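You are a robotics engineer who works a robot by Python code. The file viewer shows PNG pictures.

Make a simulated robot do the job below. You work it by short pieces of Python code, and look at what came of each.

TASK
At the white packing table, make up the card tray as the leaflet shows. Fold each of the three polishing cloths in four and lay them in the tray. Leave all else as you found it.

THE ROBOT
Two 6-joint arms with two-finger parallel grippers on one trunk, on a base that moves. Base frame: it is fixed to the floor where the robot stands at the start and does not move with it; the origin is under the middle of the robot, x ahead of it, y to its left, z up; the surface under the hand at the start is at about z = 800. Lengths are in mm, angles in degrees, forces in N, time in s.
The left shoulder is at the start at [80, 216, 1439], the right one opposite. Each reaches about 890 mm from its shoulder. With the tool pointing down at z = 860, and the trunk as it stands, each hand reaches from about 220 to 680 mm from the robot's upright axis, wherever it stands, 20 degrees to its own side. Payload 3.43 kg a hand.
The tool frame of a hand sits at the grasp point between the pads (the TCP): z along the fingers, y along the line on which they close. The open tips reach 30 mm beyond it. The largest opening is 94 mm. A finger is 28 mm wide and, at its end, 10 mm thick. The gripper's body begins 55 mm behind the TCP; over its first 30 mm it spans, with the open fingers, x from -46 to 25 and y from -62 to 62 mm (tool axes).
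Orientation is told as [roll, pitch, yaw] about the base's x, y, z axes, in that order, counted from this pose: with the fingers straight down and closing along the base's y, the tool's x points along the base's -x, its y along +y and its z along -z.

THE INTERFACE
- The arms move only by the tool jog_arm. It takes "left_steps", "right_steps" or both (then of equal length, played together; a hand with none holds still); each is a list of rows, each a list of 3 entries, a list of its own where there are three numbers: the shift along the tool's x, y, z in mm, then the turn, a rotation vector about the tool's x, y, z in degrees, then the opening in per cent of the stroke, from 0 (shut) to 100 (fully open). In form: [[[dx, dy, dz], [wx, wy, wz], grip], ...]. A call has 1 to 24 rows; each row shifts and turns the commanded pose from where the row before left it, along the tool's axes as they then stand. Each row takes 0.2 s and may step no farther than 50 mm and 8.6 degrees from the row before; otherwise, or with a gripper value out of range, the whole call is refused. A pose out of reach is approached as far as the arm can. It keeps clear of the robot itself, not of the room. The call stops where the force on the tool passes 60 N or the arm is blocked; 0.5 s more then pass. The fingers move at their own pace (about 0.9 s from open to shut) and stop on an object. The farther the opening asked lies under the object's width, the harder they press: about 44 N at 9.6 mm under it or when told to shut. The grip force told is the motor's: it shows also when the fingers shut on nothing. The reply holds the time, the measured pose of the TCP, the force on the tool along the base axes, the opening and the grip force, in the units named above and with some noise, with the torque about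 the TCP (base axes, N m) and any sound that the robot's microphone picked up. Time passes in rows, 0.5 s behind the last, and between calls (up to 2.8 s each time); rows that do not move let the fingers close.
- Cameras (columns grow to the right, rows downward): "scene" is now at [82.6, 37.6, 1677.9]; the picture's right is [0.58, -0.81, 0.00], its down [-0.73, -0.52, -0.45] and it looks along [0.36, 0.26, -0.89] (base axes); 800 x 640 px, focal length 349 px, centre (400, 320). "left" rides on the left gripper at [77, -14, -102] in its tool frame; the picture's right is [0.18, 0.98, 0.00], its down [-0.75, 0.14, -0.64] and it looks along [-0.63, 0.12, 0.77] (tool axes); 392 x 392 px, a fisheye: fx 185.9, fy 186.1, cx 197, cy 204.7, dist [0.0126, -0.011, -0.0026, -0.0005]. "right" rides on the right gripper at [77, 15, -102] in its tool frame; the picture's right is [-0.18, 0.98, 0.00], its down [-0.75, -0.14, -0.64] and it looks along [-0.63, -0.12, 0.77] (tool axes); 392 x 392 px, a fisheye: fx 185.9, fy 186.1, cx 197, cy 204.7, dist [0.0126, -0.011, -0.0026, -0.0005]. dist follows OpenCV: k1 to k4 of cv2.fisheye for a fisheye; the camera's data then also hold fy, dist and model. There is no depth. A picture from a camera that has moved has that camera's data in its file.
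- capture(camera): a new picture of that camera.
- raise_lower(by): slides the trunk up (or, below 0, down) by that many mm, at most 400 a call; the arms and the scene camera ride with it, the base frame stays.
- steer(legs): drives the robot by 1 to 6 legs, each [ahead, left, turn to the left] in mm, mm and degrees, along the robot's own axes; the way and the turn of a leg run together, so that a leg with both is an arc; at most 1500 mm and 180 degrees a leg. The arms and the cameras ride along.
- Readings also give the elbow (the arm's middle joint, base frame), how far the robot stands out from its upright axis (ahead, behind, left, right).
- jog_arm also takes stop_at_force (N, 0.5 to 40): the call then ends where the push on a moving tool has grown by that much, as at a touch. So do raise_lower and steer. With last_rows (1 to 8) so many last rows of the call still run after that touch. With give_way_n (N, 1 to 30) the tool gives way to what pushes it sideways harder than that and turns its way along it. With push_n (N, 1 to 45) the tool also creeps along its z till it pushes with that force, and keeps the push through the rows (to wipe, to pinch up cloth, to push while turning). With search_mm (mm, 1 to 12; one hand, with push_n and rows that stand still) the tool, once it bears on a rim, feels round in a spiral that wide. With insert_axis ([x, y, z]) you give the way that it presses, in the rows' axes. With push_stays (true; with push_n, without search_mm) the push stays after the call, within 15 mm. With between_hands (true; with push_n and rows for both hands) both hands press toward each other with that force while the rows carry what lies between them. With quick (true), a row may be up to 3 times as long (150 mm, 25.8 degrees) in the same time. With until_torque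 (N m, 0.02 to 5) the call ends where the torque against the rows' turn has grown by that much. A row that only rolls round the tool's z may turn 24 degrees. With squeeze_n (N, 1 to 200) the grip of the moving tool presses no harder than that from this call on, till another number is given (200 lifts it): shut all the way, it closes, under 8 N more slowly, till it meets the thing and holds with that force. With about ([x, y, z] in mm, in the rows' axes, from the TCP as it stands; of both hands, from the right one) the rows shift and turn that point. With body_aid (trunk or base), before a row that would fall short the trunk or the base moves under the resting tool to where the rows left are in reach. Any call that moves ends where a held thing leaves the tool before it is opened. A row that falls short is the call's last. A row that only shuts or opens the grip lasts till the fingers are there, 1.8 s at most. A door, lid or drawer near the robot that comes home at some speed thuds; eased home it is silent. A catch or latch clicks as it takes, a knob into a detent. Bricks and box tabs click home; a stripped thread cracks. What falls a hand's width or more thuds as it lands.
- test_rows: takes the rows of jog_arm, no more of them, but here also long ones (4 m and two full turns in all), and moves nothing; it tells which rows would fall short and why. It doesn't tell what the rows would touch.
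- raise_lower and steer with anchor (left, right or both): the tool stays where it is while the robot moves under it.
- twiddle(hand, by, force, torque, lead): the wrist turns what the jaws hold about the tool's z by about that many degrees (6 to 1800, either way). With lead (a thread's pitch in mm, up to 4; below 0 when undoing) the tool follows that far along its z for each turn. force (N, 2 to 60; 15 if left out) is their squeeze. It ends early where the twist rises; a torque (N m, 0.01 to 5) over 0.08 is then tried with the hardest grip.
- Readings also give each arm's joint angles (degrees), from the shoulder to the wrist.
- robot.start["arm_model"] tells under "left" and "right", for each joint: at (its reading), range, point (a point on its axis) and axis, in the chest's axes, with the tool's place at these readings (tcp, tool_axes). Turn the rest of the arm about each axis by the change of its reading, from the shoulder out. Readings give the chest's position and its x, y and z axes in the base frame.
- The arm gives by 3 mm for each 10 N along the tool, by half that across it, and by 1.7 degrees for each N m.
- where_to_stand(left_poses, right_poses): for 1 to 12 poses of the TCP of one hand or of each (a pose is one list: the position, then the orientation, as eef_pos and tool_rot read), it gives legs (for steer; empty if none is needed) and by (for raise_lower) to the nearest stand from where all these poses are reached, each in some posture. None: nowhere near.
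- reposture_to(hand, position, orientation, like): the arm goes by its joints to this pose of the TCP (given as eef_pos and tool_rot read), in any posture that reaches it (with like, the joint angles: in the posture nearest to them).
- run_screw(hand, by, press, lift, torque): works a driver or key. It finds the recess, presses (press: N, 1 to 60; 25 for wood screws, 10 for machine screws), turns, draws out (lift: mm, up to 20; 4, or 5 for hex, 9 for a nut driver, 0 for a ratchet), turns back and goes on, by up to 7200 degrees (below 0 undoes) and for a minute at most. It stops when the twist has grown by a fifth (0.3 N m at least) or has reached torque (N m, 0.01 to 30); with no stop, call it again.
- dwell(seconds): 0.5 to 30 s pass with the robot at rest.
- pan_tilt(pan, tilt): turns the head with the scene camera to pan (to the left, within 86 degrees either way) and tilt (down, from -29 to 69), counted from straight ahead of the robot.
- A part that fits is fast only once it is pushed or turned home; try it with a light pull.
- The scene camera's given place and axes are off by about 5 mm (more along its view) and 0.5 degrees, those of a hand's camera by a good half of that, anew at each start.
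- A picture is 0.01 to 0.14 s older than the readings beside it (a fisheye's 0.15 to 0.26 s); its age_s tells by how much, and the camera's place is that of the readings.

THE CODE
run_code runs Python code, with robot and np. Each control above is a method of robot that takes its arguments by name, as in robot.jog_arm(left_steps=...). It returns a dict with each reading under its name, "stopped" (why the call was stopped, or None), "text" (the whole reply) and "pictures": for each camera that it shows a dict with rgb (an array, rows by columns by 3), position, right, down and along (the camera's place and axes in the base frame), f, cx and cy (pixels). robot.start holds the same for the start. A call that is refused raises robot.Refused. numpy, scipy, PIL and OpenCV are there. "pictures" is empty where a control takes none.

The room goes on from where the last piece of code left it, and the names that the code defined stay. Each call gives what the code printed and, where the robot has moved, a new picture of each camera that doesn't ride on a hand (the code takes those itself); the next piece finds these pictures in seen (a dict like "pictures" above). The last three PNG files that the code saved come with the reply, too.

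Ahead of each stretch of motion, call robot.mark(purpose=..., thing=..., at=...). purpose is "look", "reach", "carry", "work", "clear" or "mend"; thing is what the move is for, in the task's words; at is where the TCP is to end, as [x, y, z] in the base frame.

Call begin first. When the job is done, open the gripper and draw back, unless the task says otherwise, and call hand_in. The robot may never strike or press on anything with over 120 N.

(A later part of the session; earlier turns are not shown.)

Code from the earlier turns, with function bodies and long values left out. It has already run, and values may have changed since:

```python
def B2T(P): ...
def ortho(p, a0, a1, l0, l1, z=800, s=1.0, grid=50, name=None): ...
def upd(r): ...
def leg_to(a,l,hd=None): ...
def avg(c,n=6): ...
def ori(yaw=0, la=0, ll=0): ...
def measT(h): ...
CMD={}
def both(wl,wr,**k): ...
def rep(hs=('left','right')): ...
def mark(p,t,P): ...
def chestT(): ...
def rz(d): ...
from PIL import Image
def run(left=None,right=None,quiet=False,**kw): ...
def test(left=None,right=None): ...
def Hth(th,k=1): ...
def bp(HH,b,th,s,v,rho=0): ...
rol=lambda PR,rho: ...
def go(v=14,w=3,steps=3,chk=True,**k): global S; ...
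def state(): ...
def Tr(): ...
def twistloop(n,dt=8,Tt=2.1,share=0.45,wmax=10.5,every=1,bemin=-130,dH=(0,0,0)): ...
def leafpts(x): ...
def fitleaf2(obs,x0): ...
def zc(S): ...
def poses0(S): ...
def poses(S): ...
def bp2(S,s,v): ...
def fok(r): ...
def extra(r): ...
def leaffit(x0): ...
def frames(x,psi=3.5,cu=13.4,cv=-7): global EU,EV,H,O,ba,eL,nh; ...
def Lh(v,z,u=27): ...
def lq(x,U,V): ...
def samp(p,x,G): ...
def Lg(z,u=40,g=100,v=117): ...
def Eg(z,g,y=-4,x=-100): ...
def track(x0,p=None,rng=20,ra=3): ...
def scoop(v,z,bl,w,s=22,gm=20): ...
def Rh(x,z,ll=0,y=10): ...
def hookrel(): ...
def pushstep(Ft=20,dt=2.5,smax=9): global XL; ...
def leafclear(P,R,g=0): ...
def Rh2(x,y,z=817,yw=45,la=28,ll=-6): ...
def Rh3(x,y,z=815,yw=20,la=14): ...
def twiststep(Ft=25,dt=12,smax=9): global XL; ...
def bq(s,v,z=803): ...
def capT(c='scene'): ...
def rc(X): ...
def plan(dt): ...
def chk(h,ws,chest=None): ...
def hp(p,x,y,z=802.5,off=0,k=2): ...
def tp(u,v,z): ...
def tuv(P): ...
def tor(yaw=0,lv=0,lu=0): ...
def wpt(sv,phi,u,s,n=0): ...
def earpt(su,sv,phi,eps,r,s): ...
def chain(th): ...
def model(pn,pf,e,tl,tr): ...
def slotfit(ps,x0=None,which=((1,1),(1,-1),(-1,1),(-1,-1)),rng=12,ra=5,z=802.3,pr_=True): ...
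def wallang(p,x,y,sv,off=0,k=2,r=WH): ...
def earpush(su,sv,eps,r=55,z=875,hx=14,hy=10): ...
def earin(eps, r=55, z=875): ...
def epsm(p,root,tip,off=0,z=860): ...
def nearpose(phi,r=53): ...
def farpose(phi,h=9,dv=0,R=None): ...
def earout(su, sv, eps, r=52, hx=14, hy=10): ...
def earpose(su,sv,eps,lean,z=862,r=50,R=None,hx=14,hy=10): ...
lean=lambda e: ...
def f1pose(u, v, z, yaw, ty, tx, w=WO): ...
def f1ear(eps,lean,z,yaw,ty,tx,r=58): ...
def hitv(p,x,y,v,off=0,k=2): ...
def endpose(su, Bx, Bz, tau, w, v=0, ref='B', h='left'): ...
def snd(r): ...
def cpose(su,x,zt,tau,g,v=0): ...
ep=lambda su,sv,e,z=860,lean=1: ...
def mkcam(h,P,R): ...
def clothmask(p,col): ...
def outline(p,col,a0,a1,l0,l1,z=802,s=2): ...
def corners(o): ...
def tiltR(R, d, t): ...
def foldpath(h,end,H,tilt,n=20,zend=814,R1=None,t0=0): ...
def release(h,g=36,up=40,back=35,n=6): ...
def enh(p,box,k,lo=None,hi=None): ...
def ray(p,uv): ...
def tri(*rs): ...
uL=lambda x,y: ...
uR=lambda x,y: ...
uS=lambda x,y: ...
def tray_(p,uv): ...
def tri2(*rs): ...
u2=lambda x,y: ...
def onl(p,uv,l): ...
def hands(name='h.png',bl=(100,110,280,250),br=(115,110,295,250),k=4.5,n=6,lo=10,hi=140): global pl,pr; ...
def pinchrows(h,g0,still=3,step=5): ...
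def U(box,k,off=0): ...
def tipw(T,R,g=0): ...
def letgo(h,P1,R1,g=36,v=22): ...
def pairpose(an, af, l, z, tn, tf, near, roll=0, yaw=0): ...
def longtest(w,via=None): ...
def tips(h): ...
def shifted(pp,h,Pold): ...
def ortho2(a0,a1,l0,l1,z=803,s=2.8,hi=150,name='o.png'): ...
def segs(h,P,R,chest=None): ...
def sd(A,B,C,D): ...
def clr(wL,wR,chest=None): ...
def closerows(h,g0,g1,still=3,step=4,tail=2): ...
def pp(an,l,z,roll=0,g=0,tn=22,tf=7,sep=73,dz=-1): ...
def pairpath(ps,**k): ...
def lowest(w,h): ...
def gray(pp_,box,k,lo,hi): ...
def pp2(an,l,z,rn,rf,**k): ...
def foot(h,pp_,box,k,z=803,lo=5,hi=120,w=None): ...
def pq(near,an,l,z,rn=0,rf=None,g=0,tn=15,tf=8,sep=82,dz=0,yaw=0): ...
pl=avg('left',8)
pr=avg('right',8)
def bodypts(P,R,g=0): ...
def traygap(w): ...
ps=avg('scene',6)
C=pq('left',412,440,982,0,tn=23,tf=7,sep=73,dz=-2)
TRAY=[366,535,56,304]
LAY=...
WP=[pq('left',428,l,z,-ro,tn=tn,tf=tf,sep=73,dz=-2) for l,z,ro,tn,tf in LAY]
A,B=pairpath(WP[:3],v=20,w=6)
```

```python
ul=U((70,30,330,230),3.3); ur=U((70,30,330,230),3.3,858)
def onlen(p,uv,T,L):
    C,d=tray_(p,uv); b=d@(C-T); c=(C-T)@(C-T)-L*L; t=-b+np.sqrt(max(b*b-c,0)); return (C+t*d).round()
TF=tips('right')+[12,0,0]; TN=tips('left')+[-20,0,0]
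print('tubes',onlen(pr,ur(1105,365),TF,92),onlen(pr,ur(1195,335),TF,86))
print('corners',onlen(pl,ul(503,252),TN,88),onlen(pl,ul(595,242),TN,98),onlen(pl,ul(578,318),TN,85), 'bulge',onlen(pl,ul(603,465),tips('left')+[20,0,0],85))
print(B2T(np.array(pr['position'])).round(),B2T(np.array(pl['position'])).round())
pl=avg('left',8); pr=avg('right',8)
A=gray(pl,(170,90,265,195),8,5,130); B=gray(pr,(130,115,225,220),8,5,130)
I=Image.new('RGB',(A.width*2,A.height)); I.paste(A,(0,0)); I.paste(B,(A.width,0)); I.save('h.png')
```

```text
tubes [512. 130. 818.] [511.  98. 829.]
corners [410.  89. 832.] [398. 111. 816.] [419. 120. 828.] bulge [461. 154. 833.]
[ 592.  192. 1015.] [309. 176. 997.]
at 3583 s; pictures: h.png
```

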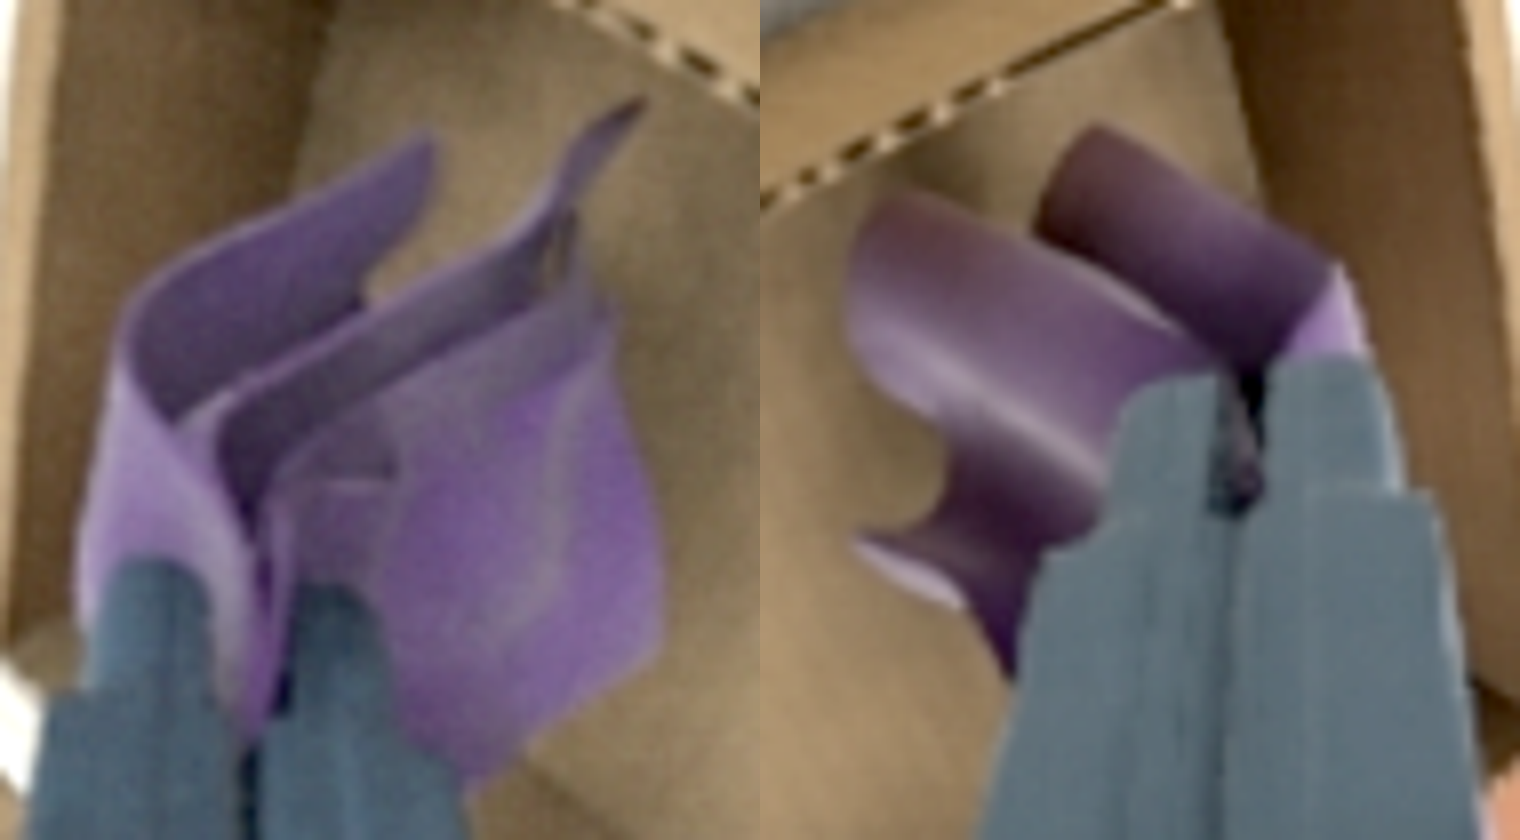

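```python
LAY=[(136,900,39,21,6),(162,891,37,20,6),(192,879,31,19,5),(218,860,23,18,5),(239,837,15,17,4),(251,819,9,17,4),(255,812,6,17,4)]
WP=[pq('left',428,l,z,-ro,tn=tn,tf=tf,sep=73,dz=-2) for l,z,ro,tn,tf in LAY]
A,B=pairpath(WP,v=16,w=5); print(len(A))
if test(A,B):
    mark('carry','purple polishing cloth',WP[-1][0][0]); r=run(A,B)
    hands('h.png',bl=(50,60,330,240),br=(70,60,350,240),k=3.1,lo=5,hi=130)
    ortho2(340,560,40,320,z=808,s=2.9,hi=130)
```

```text
12
left P [418.8 258.5 841.8] cmd-meas [ 0.4 -0.5 -1.3] z [ 0.29 -0.1  -0.95] F [0.7 1.2 4.6] w 6.3 gf 28.5 J [-29.6, -10.2, 0.0, 87.5, -3.7, -59.5, 31.6]
right P [503.6 260.1 842.8] cmd-meas [-0.5 -2.  -3. ] z [-0.07 -0.11 -0.99] F [ 0.7 -2.1  5.6] w 4.2 gf 43.7 J [-37.0, 34.1, 0.0, 28.2, -2.8, -69.4, -141.6]
at 3589 s; pictures: scene, h.png, o.png
```

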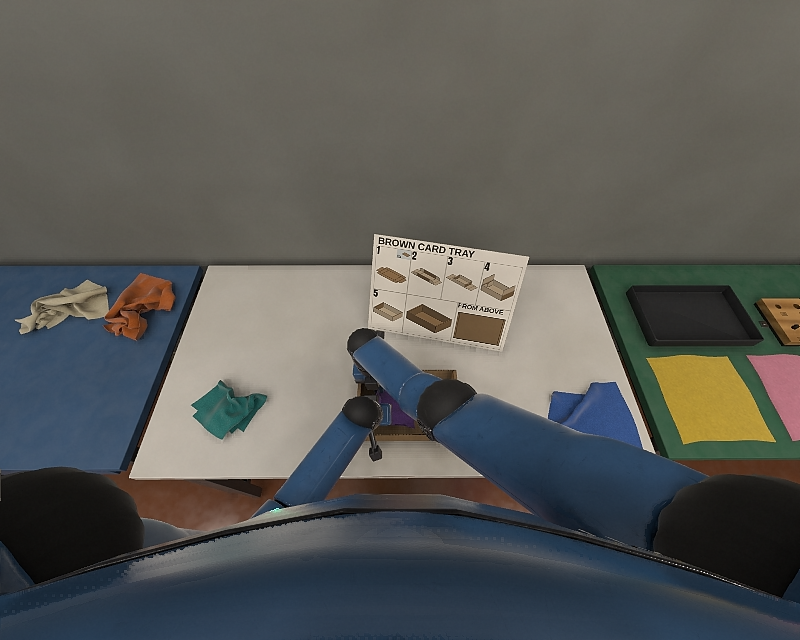

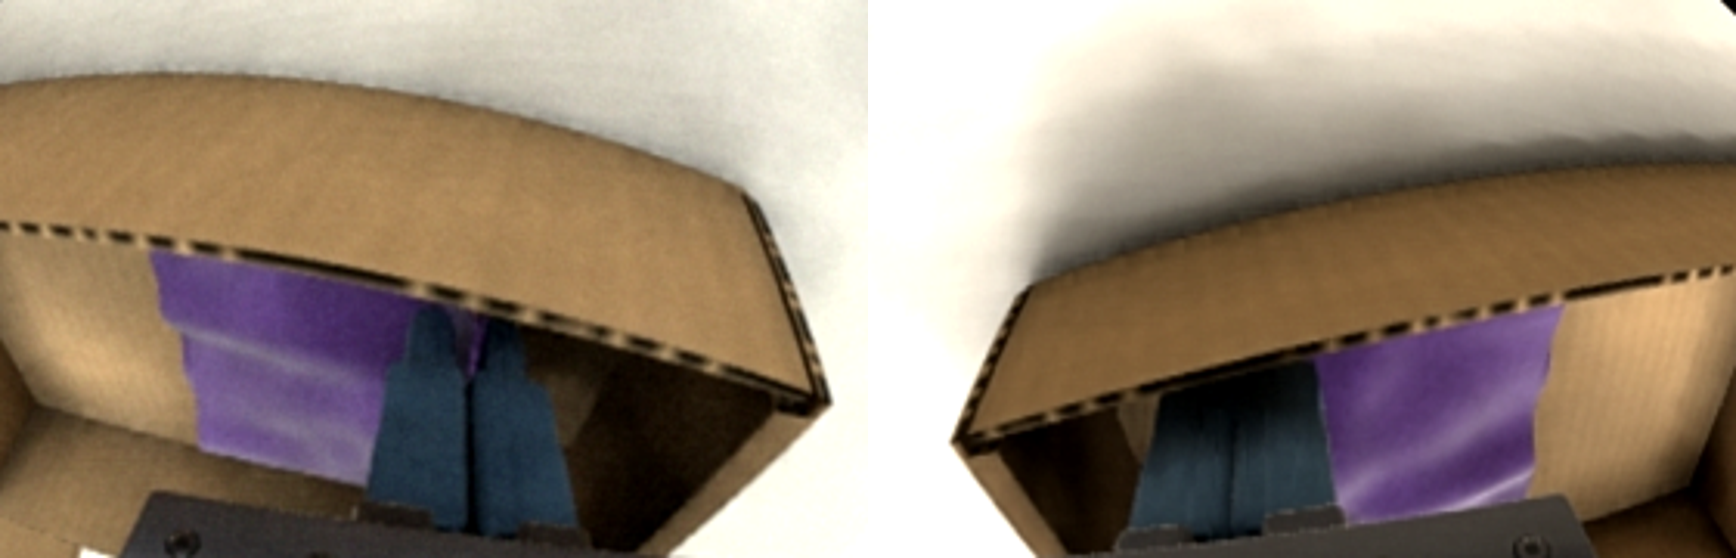

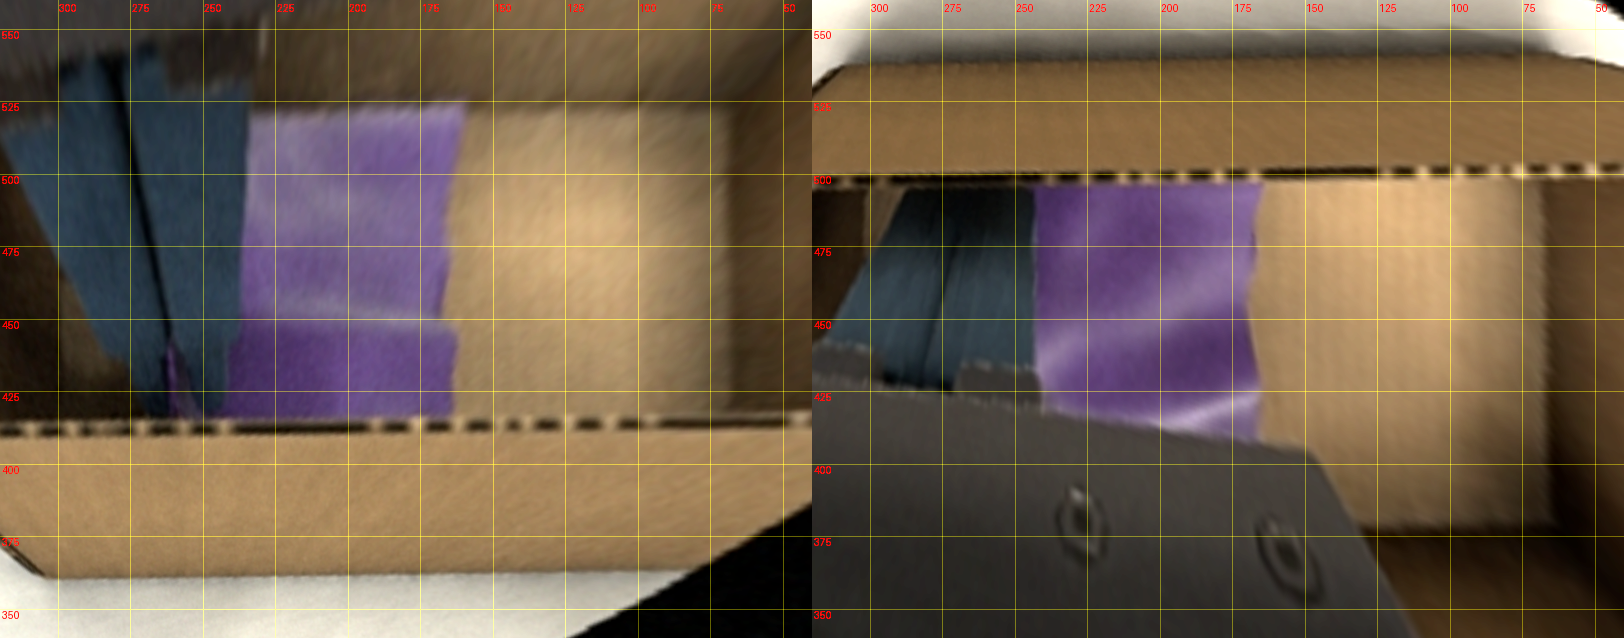

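```python
REL=[(255,813,6,8),(255,815,6,14),(257,820,5,18),(262,828,4,18),(269,838,2,18),(275,850,0,18),(278,866,0,20),(280,888,0,24),(282,905,0,26)]
WP=[pq('left',428-0.12*(z-812),l,z,-ro,g=g,tn=17+(z-812)*0.045,tf=4+(z-812)*0.02,sep=73+(z-812)*0.12,dz=-2) for l,z,ro,g in REL]
WP=WP[:2]+WP[1:]
print([(traygap(w[0]),traygap(w[1]),clr(*w)[0]) for w in WP])
A=[w[0] for w in WP]; B=[w[1] for w in WP]
if test(A,B):
    mark('clear','purple polishing cloth',A[-1][0]); r=run(A,B)
    hands('h.png',bl=(70,50,310,240),br=(90,50,330,240),k=3.5,lo=5,hi=130)
    ortho2(340,560,100,320,z=812,s=3.6,hi=130)
```

```text
[(17.7, 16.3, np.float64(123.0)), (16.8, 16.3, np.float64(122.0)), (16.8, 16.3, np.float64(122.0)), (15.8, 15.7, np.float64(120.0)), (14.1, 13.8, np.float64(120.0)), (10.4, 10.4, np.float64(119.0)), (7.2, 8.1, np.float64(118.0)), (6.6, 6.6, np.float64(119.0)), (19.3, 20.8, np.float64(120.0)), (35.9, 37.6, np.float64(122.0))]
left P [405.9 283.8 933. ] cmd-meas [ 0.1 -1.8 -0. ] z [ 0.36 -0.   -0.93] F [ 0.9  1.9 -0.7] w 24.1 gf 0.1 J [-31.9, -17.1, 0.0, 109.5, -11.3, -74.3, 33.2]
right P [503.9 283.3 932.5] cmd-meas [ 0.1 -1.3  0.3] z [-0.1  0.  -1. ] F [ 1.  -0.9 -0.5] w 24.8 gf 0.0 J [-36.6, 25.1, 0.0, 61.5, 3.5, -91.1, -143.5]
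at 3592 s; pictures: scene, h.png, o.png
```

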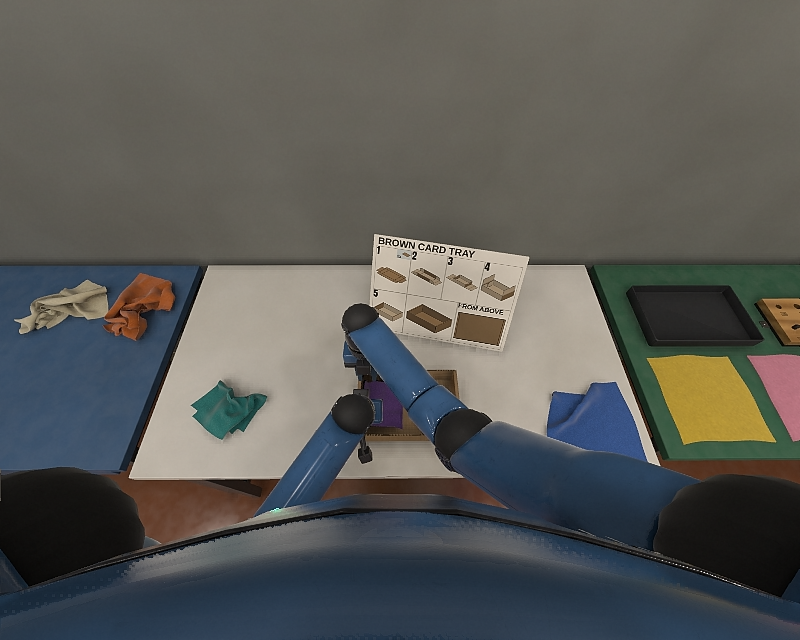

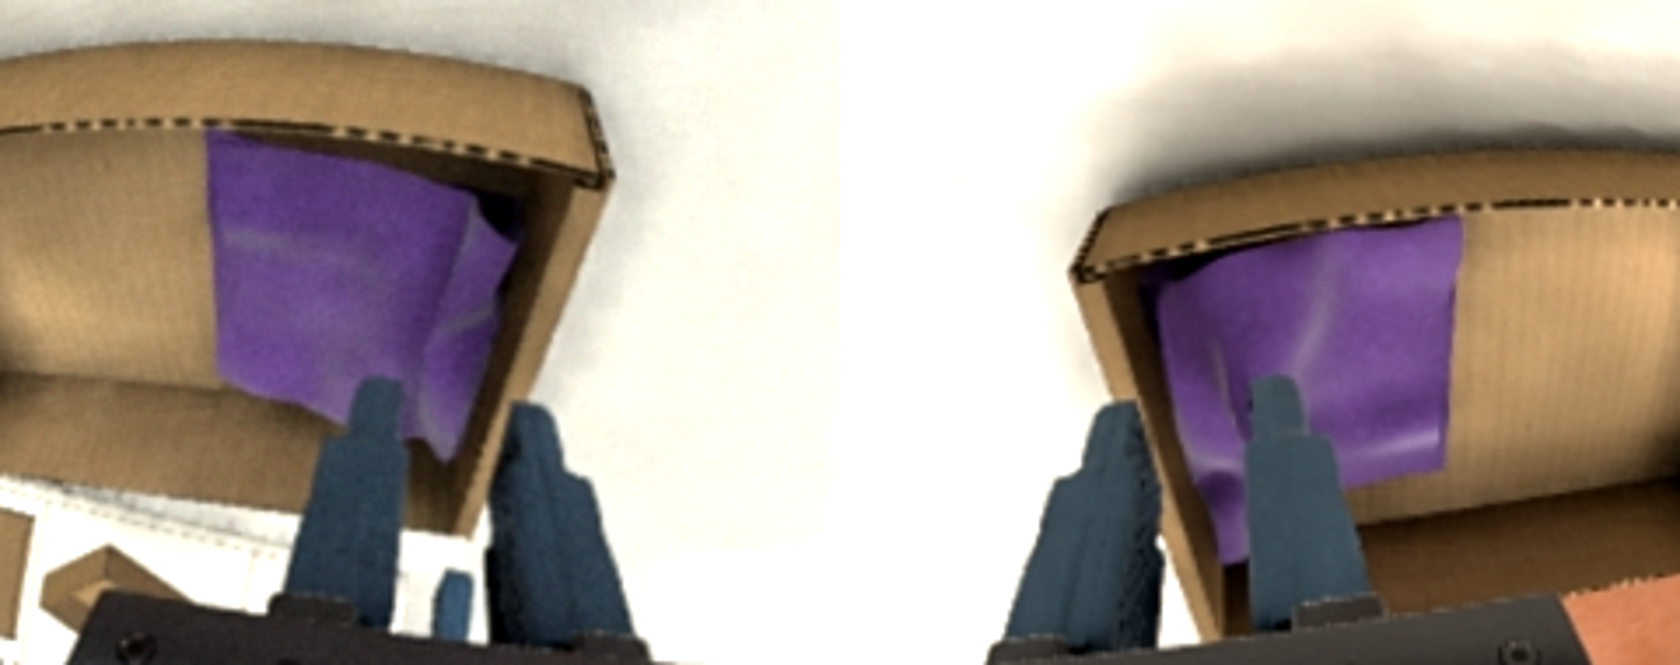

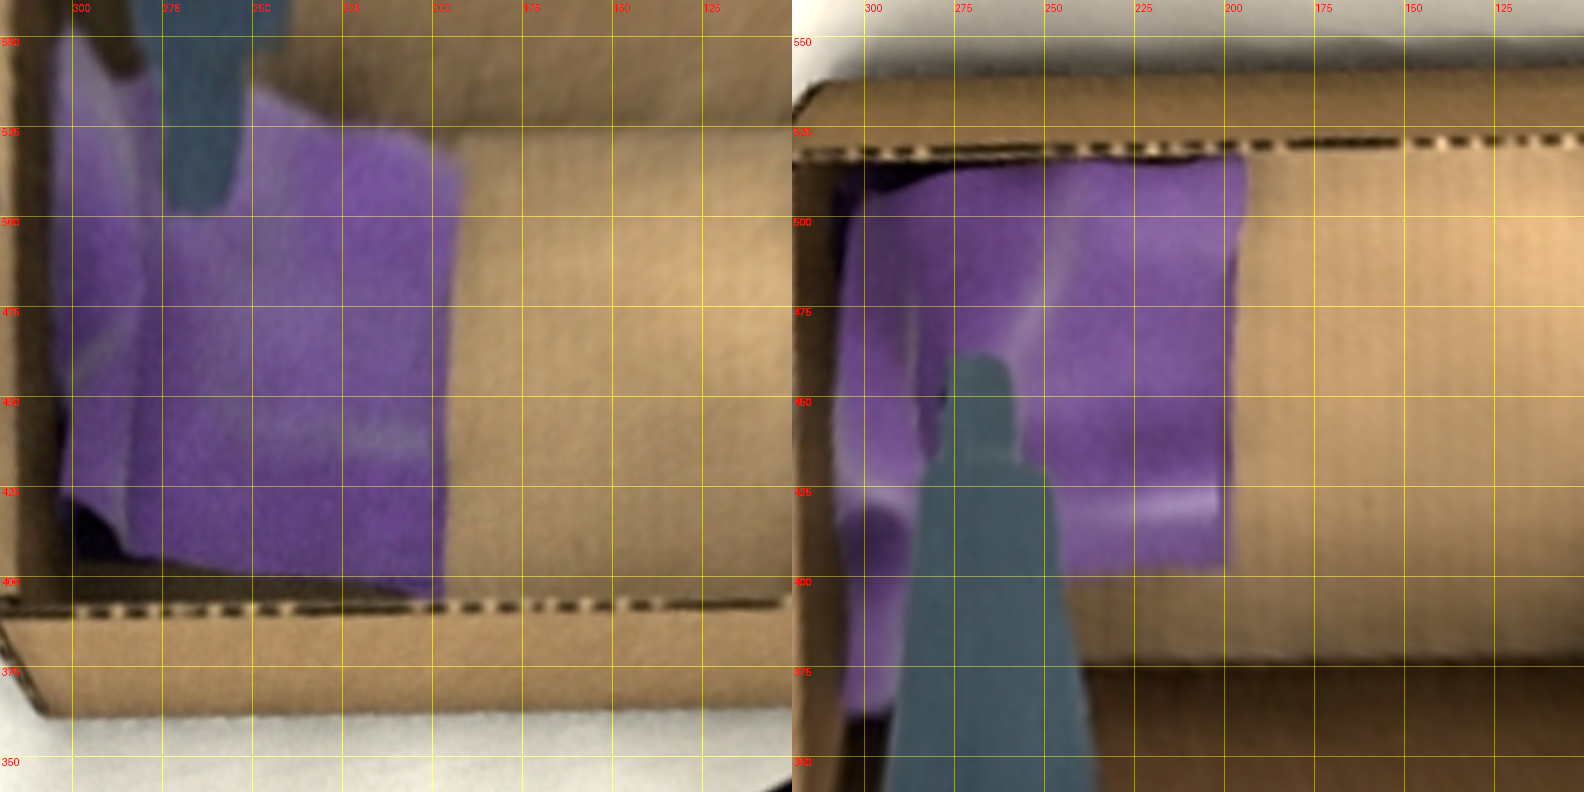

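```python
ps=avg('scene',12)
I=ortho(ps,330,560,540,820,z=805,s=4.5,grid=50); Image.fromarray((np.clip(np.array(I)/150,0,1)*255).astype(np.uint8)).save('o.png')
enh(ps,(180,372,280,447),12,5,150).save('s.png')
```

```text
at 3592 s; pictures: o.png, s.png
```

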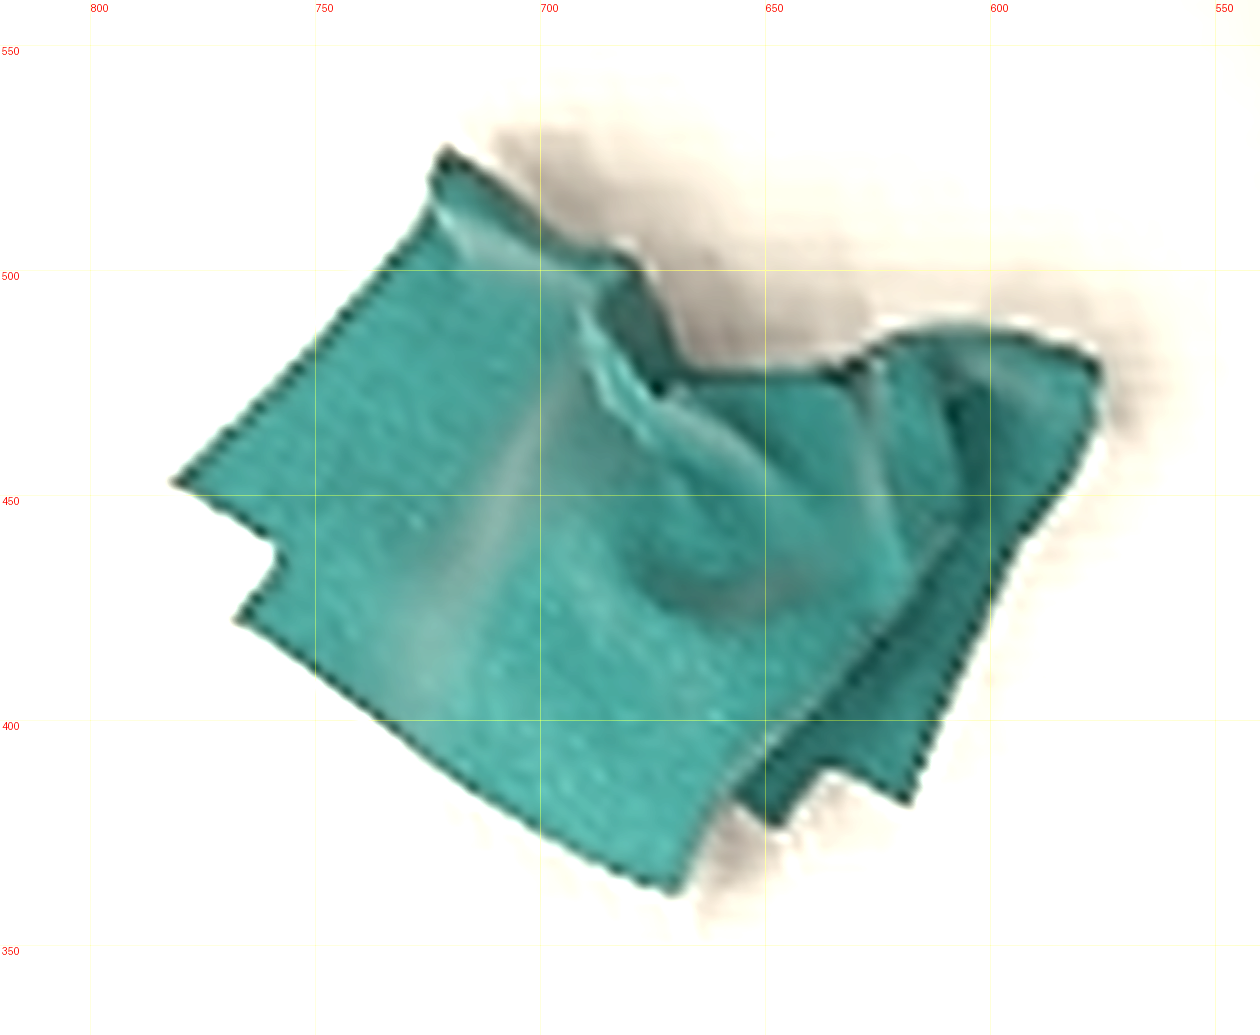

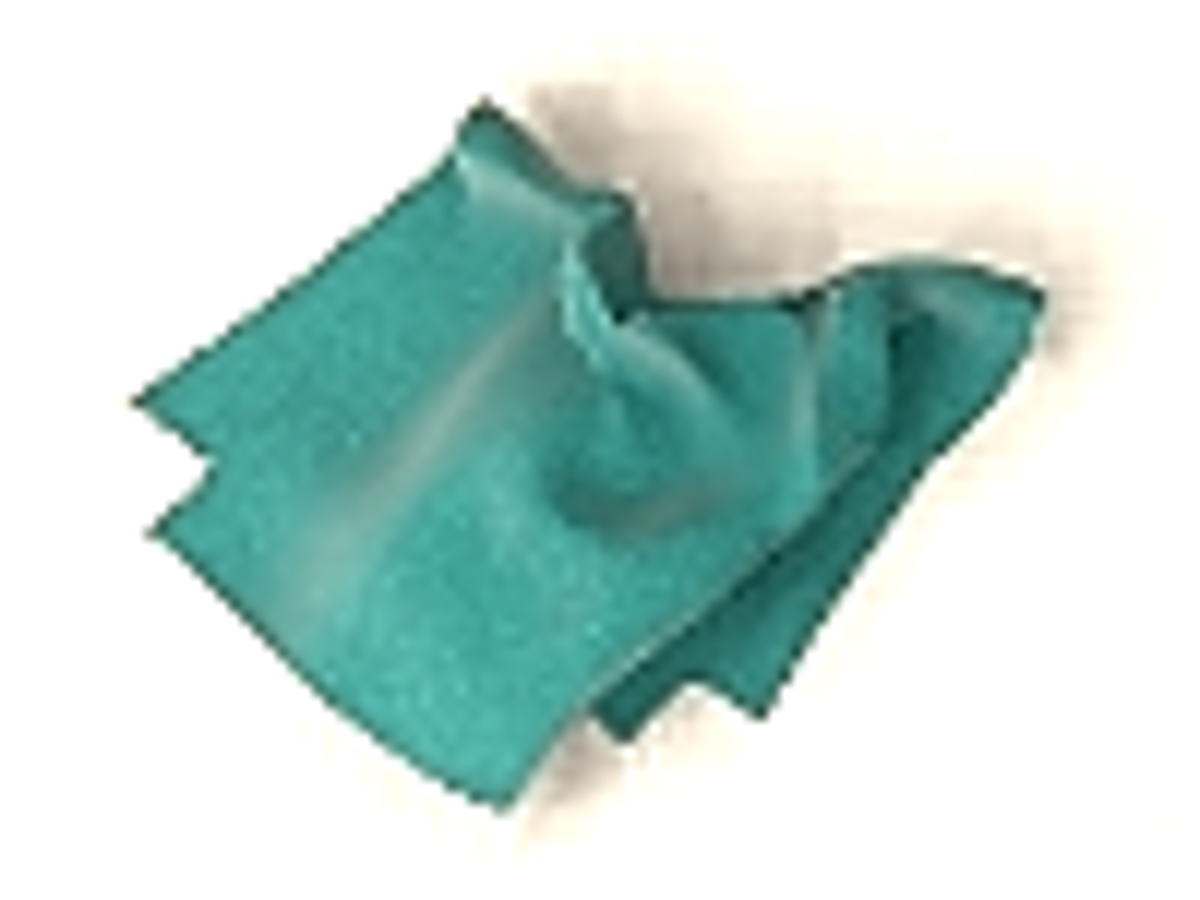

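```python
def duo(c,yaw,sep,z,tl,tr,gl,gr=None,dzr=0):
    # left hand at -sep/2, right at +sep/2 along the yawed a-axis; each leans outward
    Y=rz(yaw); e=Y@np.array([1,0,0.]); c=np.array([c[0],c[1],z],float)
    return tipw(c-e*sep/2,Y@ori(0,tl),gl),tipw(c+e*sep/2+[0,0,dzr],Y@ori(180,-tr),gl if gr is None else gr)
WP=[duo((465,255),-35,100,905,15,6,40),duo((477,220),-78,115,900,8,6,50),duo((486,197),-110,122,892,5,5,55)]
A,B=pairpath(WP,v=30,w=8.2); print(len(A),[clr(x,y)[[0,1,2,8]] for x,y in list(zip(A,B))[::4]])
if test(A,B):
    mark('reach','teal polishing cloth',WP[-1][0][0]+[0,453,0]); r=run(A,B)
    if not r['stopped']:
        pl=avg('left',8); pr=avg('right',8); ortho2(340,560,100,320,z=812,s=3.6,hi=130)
        hands('h.png',bl=(70,30,310,220),br=(90,30,330,220),k=3.5,lo=5,hi=130)
        plT,prT=pl,pr
        r=upd(robot.steer(legs=[leg_to(44,650)])); print(r['stopped'],extra(r))
        for h in('left','right'): CMD[h]=measT(h)
        rep(); print(chestT()[0],tips('left'),tips('right'))
        ps=avg('scene',8); I=ortho(ps,330,570,20,350,z=812,s=3,grid=25); Image.fromarray((np.clip(np.array(I)/150,0,1)*255).astype(np.uint8)).save('s.png')
```

```text
15 [array([128., 128., 190.,   0.]), array([168., 166., 184.,   0.]), array([175., 173., 174.,   0.]), array([166., 165., 165.,   0.])]
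left P [507.9 258.3 921.8] cmd-meas [-0.2 -1.6  0.1] z [-0.03 -0.08 -1.  ] F [1.1 2.4 0.6] w 51.4 gf 0.1 J [-19.6, 9.9, 0.0, 81.7, 5.1, -91.7, -90.5]
right P [464.  138.5 921.6] cmd-meas [ 0.2 -1.2  0.3] z [ 0.03  0.08 -1.  ] F [-0.1 -1.9 -0.6] w 51.8 gf 0.1 J [-22.3, 1.1, 0.0, 92.3, 3.6, -90.1, -47.4]
stopped in leg 1: the robot was blocked (the scanner: something stands in the base's way); the commanded pose is now the measured one ["stopped in leg 1: the robot was blocked (the scanner: something stands in the base's way); the commanded pose is now the measured one"]
left P [511.6 696.3 922. ] cmd-meas [0. 0. 0.] z [-0.03 -0.08 -1.  ] F [0.6 2.  0.8] w 51.4 gf 0.2 J [-19.6, 9.8, 0.0, 81.8, 5.1, -91.6, -90.4]
right P [467.1 576.7 921.8] cmd-meas [0. 0. 0.] z [ 0.03  0.08 -1.  ] F [ 0.9 -0.9 -1.3] w 51.8 gf 0.0 J [-22.4, 1.2, 0.0, 92.3, 3.6, -90.1, -47.5]
[  44.98050039  639.59903423 1505.3       ] [510.6503973  693.76326384 892.11876804] [468.0855838  579.04015151 891.90968664]
at 3603 s; pictures: scene, o.png, h.png, s.png
```

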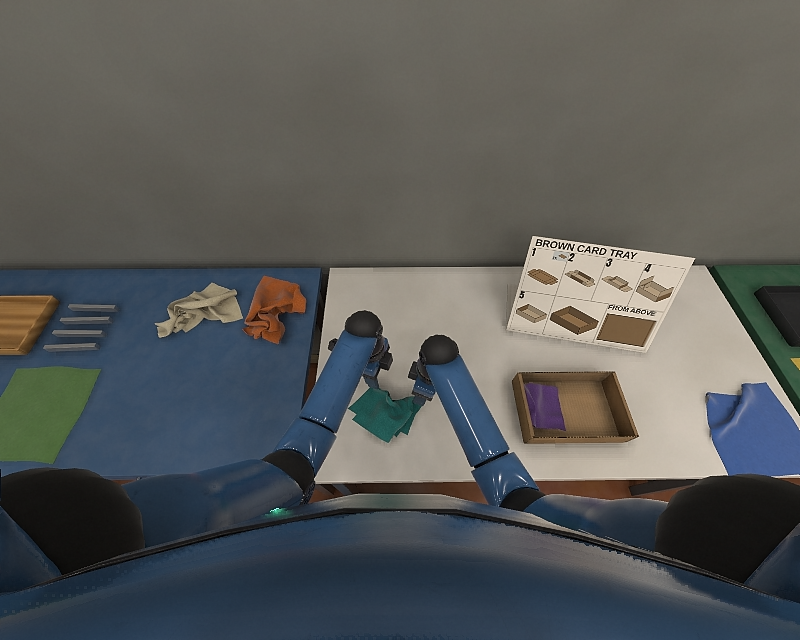

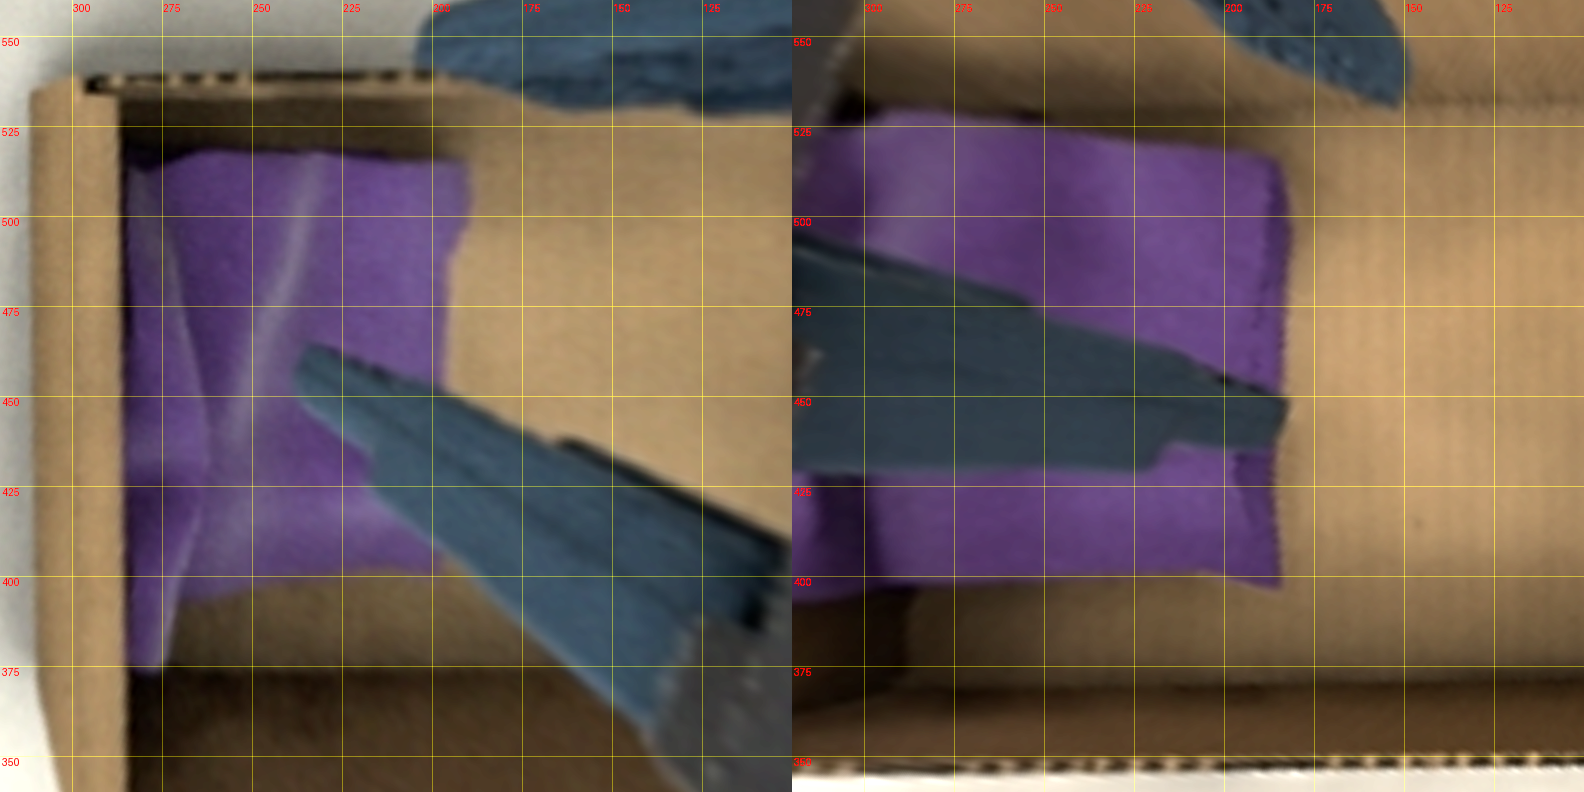

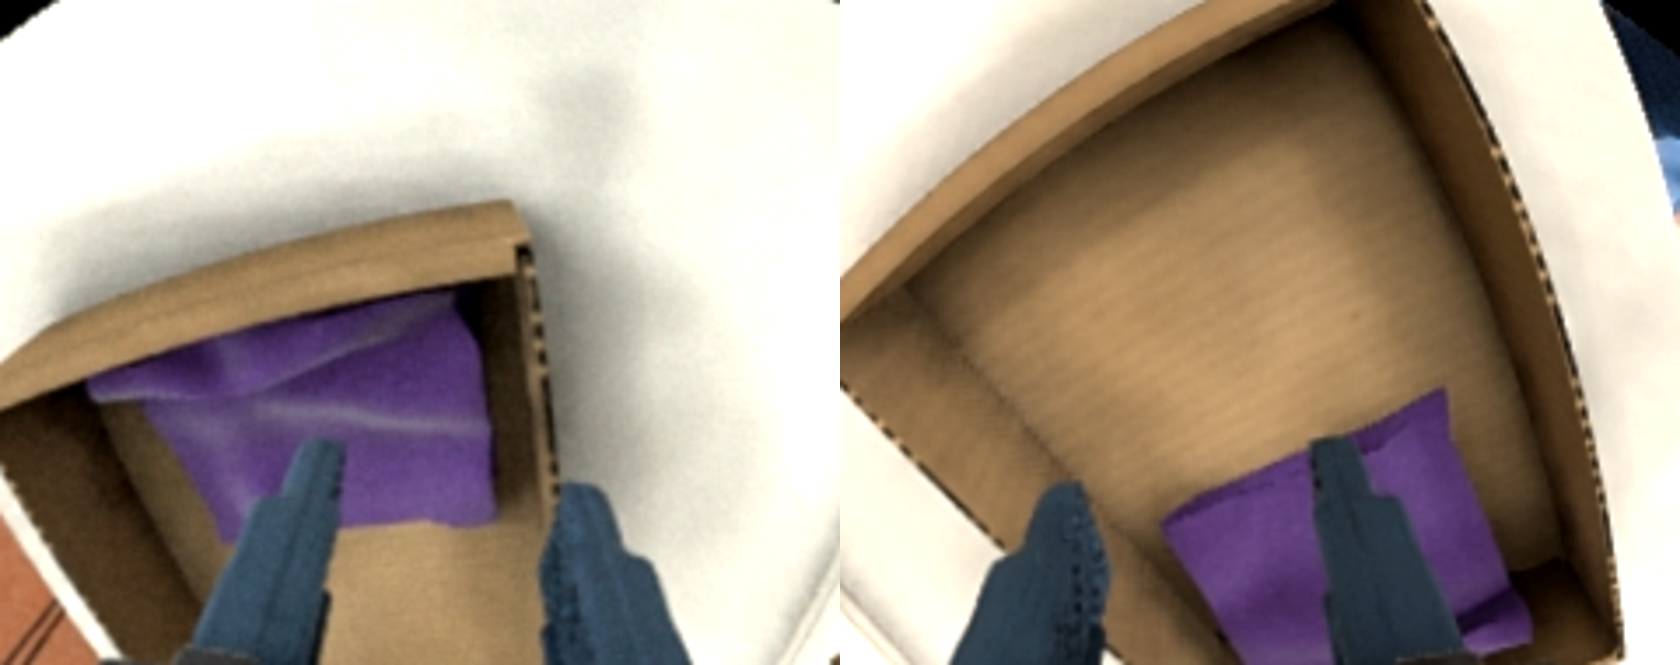

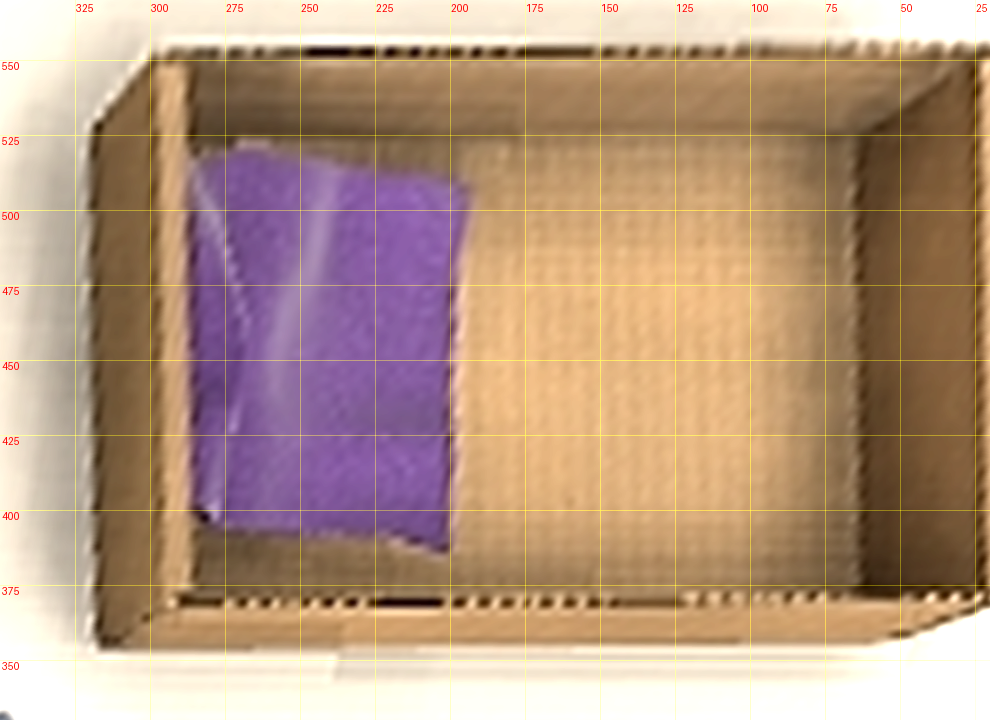

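```python
pl=avg('left',10); pr=avg('right',10)
A=gray(pl,(130,90,270,220),6,5,150); B=gray(pr,(130,90,270,220),6,5,150)
I=Image.new('RGB',(A.width*2,A.height)); I.paste(A,(0,0)); I.paste(B,(A.width,0)); I.save('h.png')
ortho2(340,560,540,810,z=812,s=3.1,hi=170)
I=ortho(ps,340,560,540,810,z=812,s=4,grid=25); Image.fromarray((np.clip(np.array(I)/170,0,1)*255).astype(np.uint8)).save('s.png')
print(B2T(np.array(pl['position'])),B2T(np.array(pr['position'])),B2T(np.array(ps['position'])))
```

```text
[ 528.07895362  782.91122661 1017.        ] [ 423.81004463  501.7802169  1015.7       ] [ 145.74864538  639.28130144 1750.3       ]
at 3603 s; pictures: h.png, o.png, s.png
```

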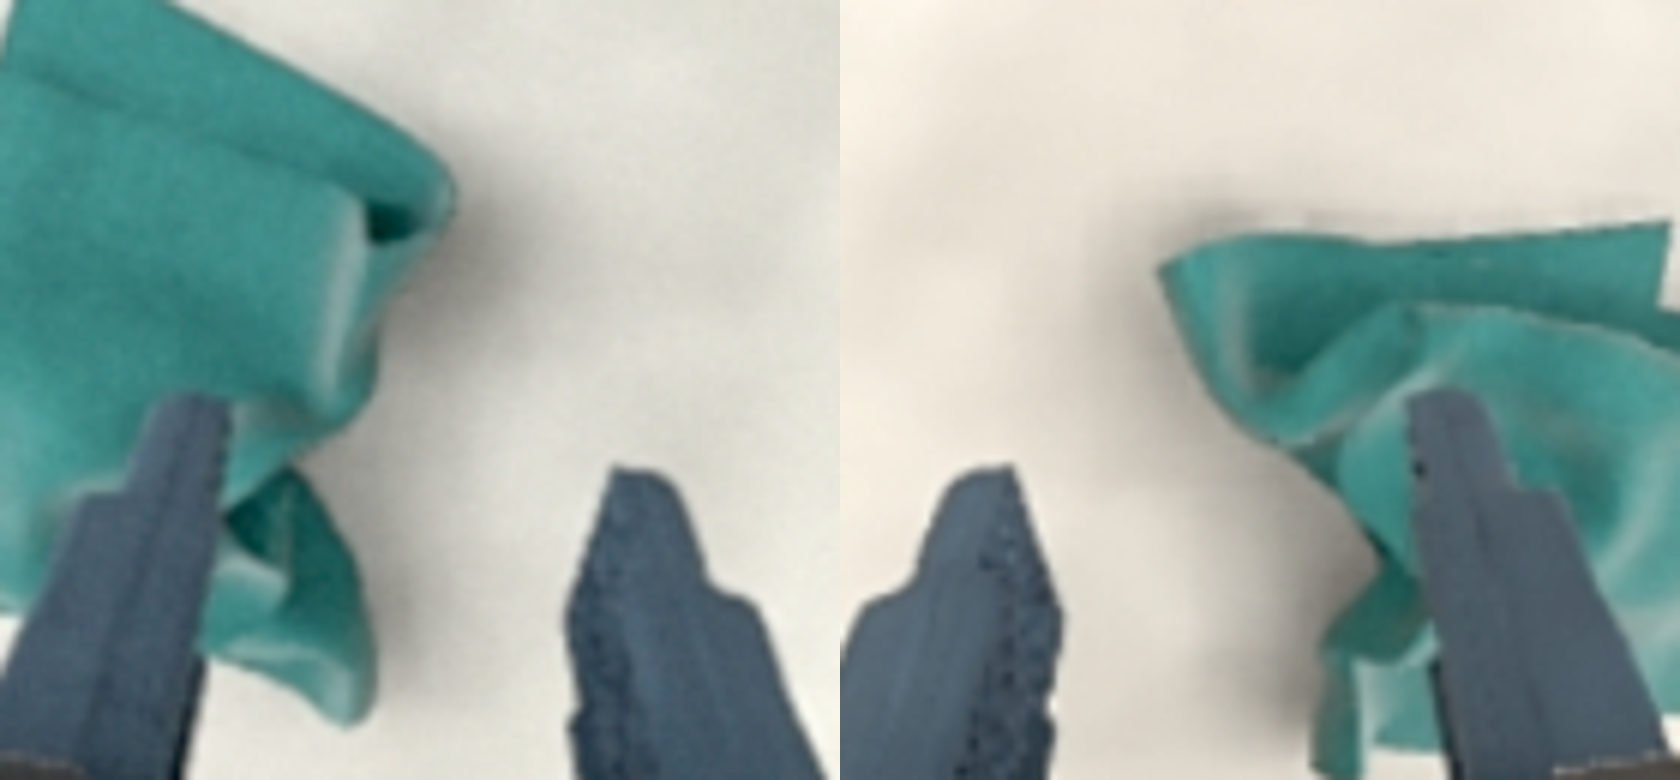

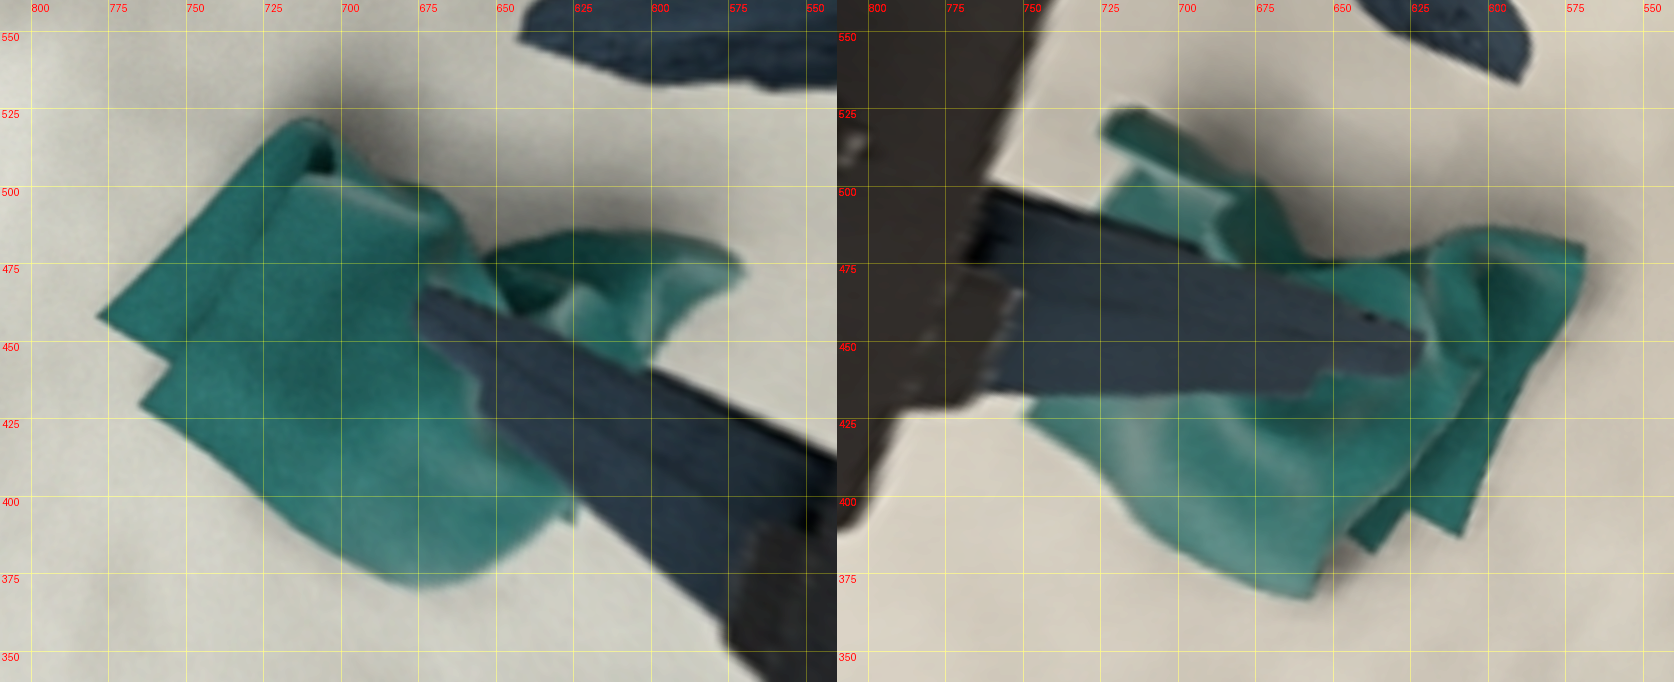

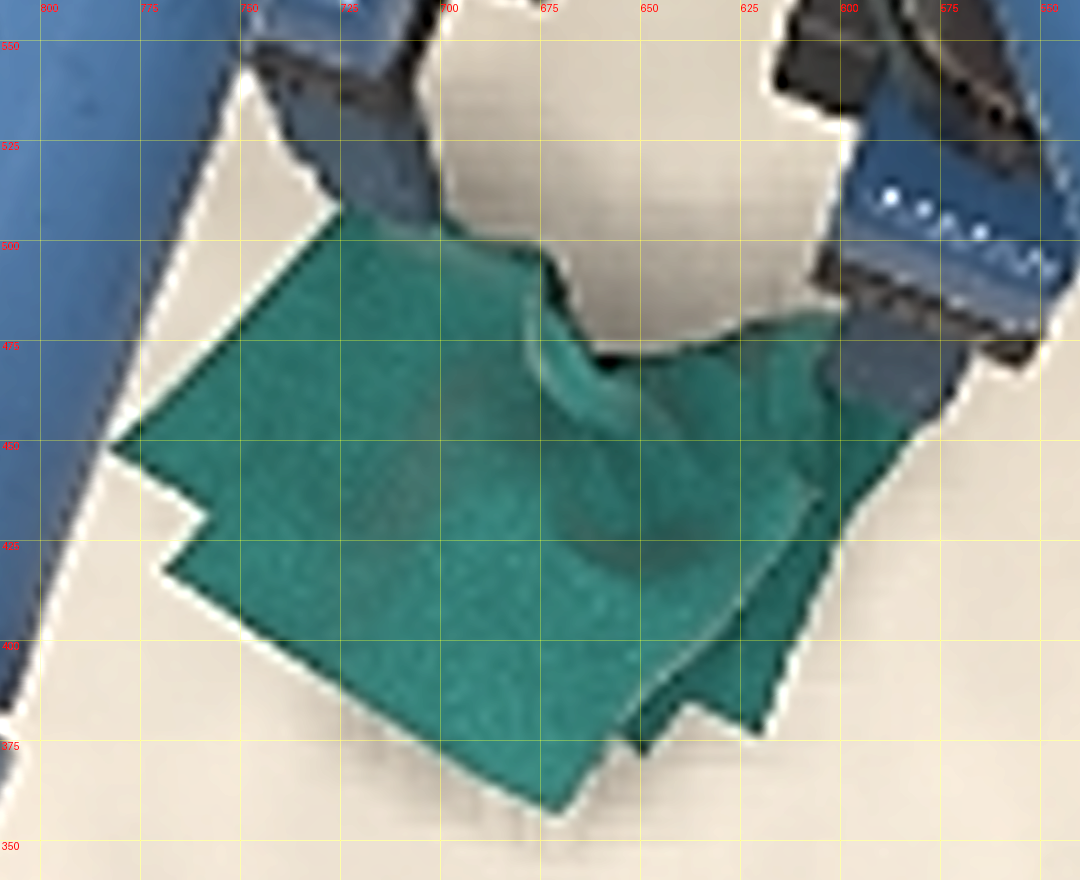

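```python
def sidepose(T,yaw,lean,g):
    # yaw as in ori(); the hand leans so that its body goes to the camera side (outward)
    return tipw(T,rz(yaw)@ori(0,lean),g)
FL=sidepose([503,694,848],-121,4,52); FR=sidepose([470,582,848],70,3,42)
print(clr(FL,FR))
A,B=both([FL],[FR],v=16,w=4)
if test(A,B):
    mark('reach','teal polishing cloth',FL[0]-[0,0,43]); r=run(A,B)
    pl=avg('left',8); pr=avg('right',8)
    A=foot('left',pl,(130,90,270,220),6,hi=150); B=foot('right',pr,(130,90,270,220),6,hi=150)
    I=Image.new('RGB',(A.width*2,A.height)); I.paste(A,(0,0)); I.paste(B,(A.width,0)); I.save('h.png')
```

```text
[ 145.  145.  145.  -84.  -83. -101.  -47.   82.    0.]
left P [504.2 695.8 878.3] cmd-meas [-0.1 -0.1 -0.4] z [-0.04 -0.06 -1.  ] F [1.  2.  0.9] w 48.3 gf 0.1 J [-20.6, 10.3, 0.0, 73.2, 3.9, -84.2, -100.7]
right P [469.  580.7 878.2] cmd-meas [ 0.5 -0.1 -0.2] z [ 0.02  0.05 -1.  ] F [-0.6 -1.8 -0.6] w 39.9 gf 0.0 J [-23.6, 3.4, 0.0, 82.0, 2.1, -83.2, -46.9]
at 3604 s; pictures: scene, h.png
```

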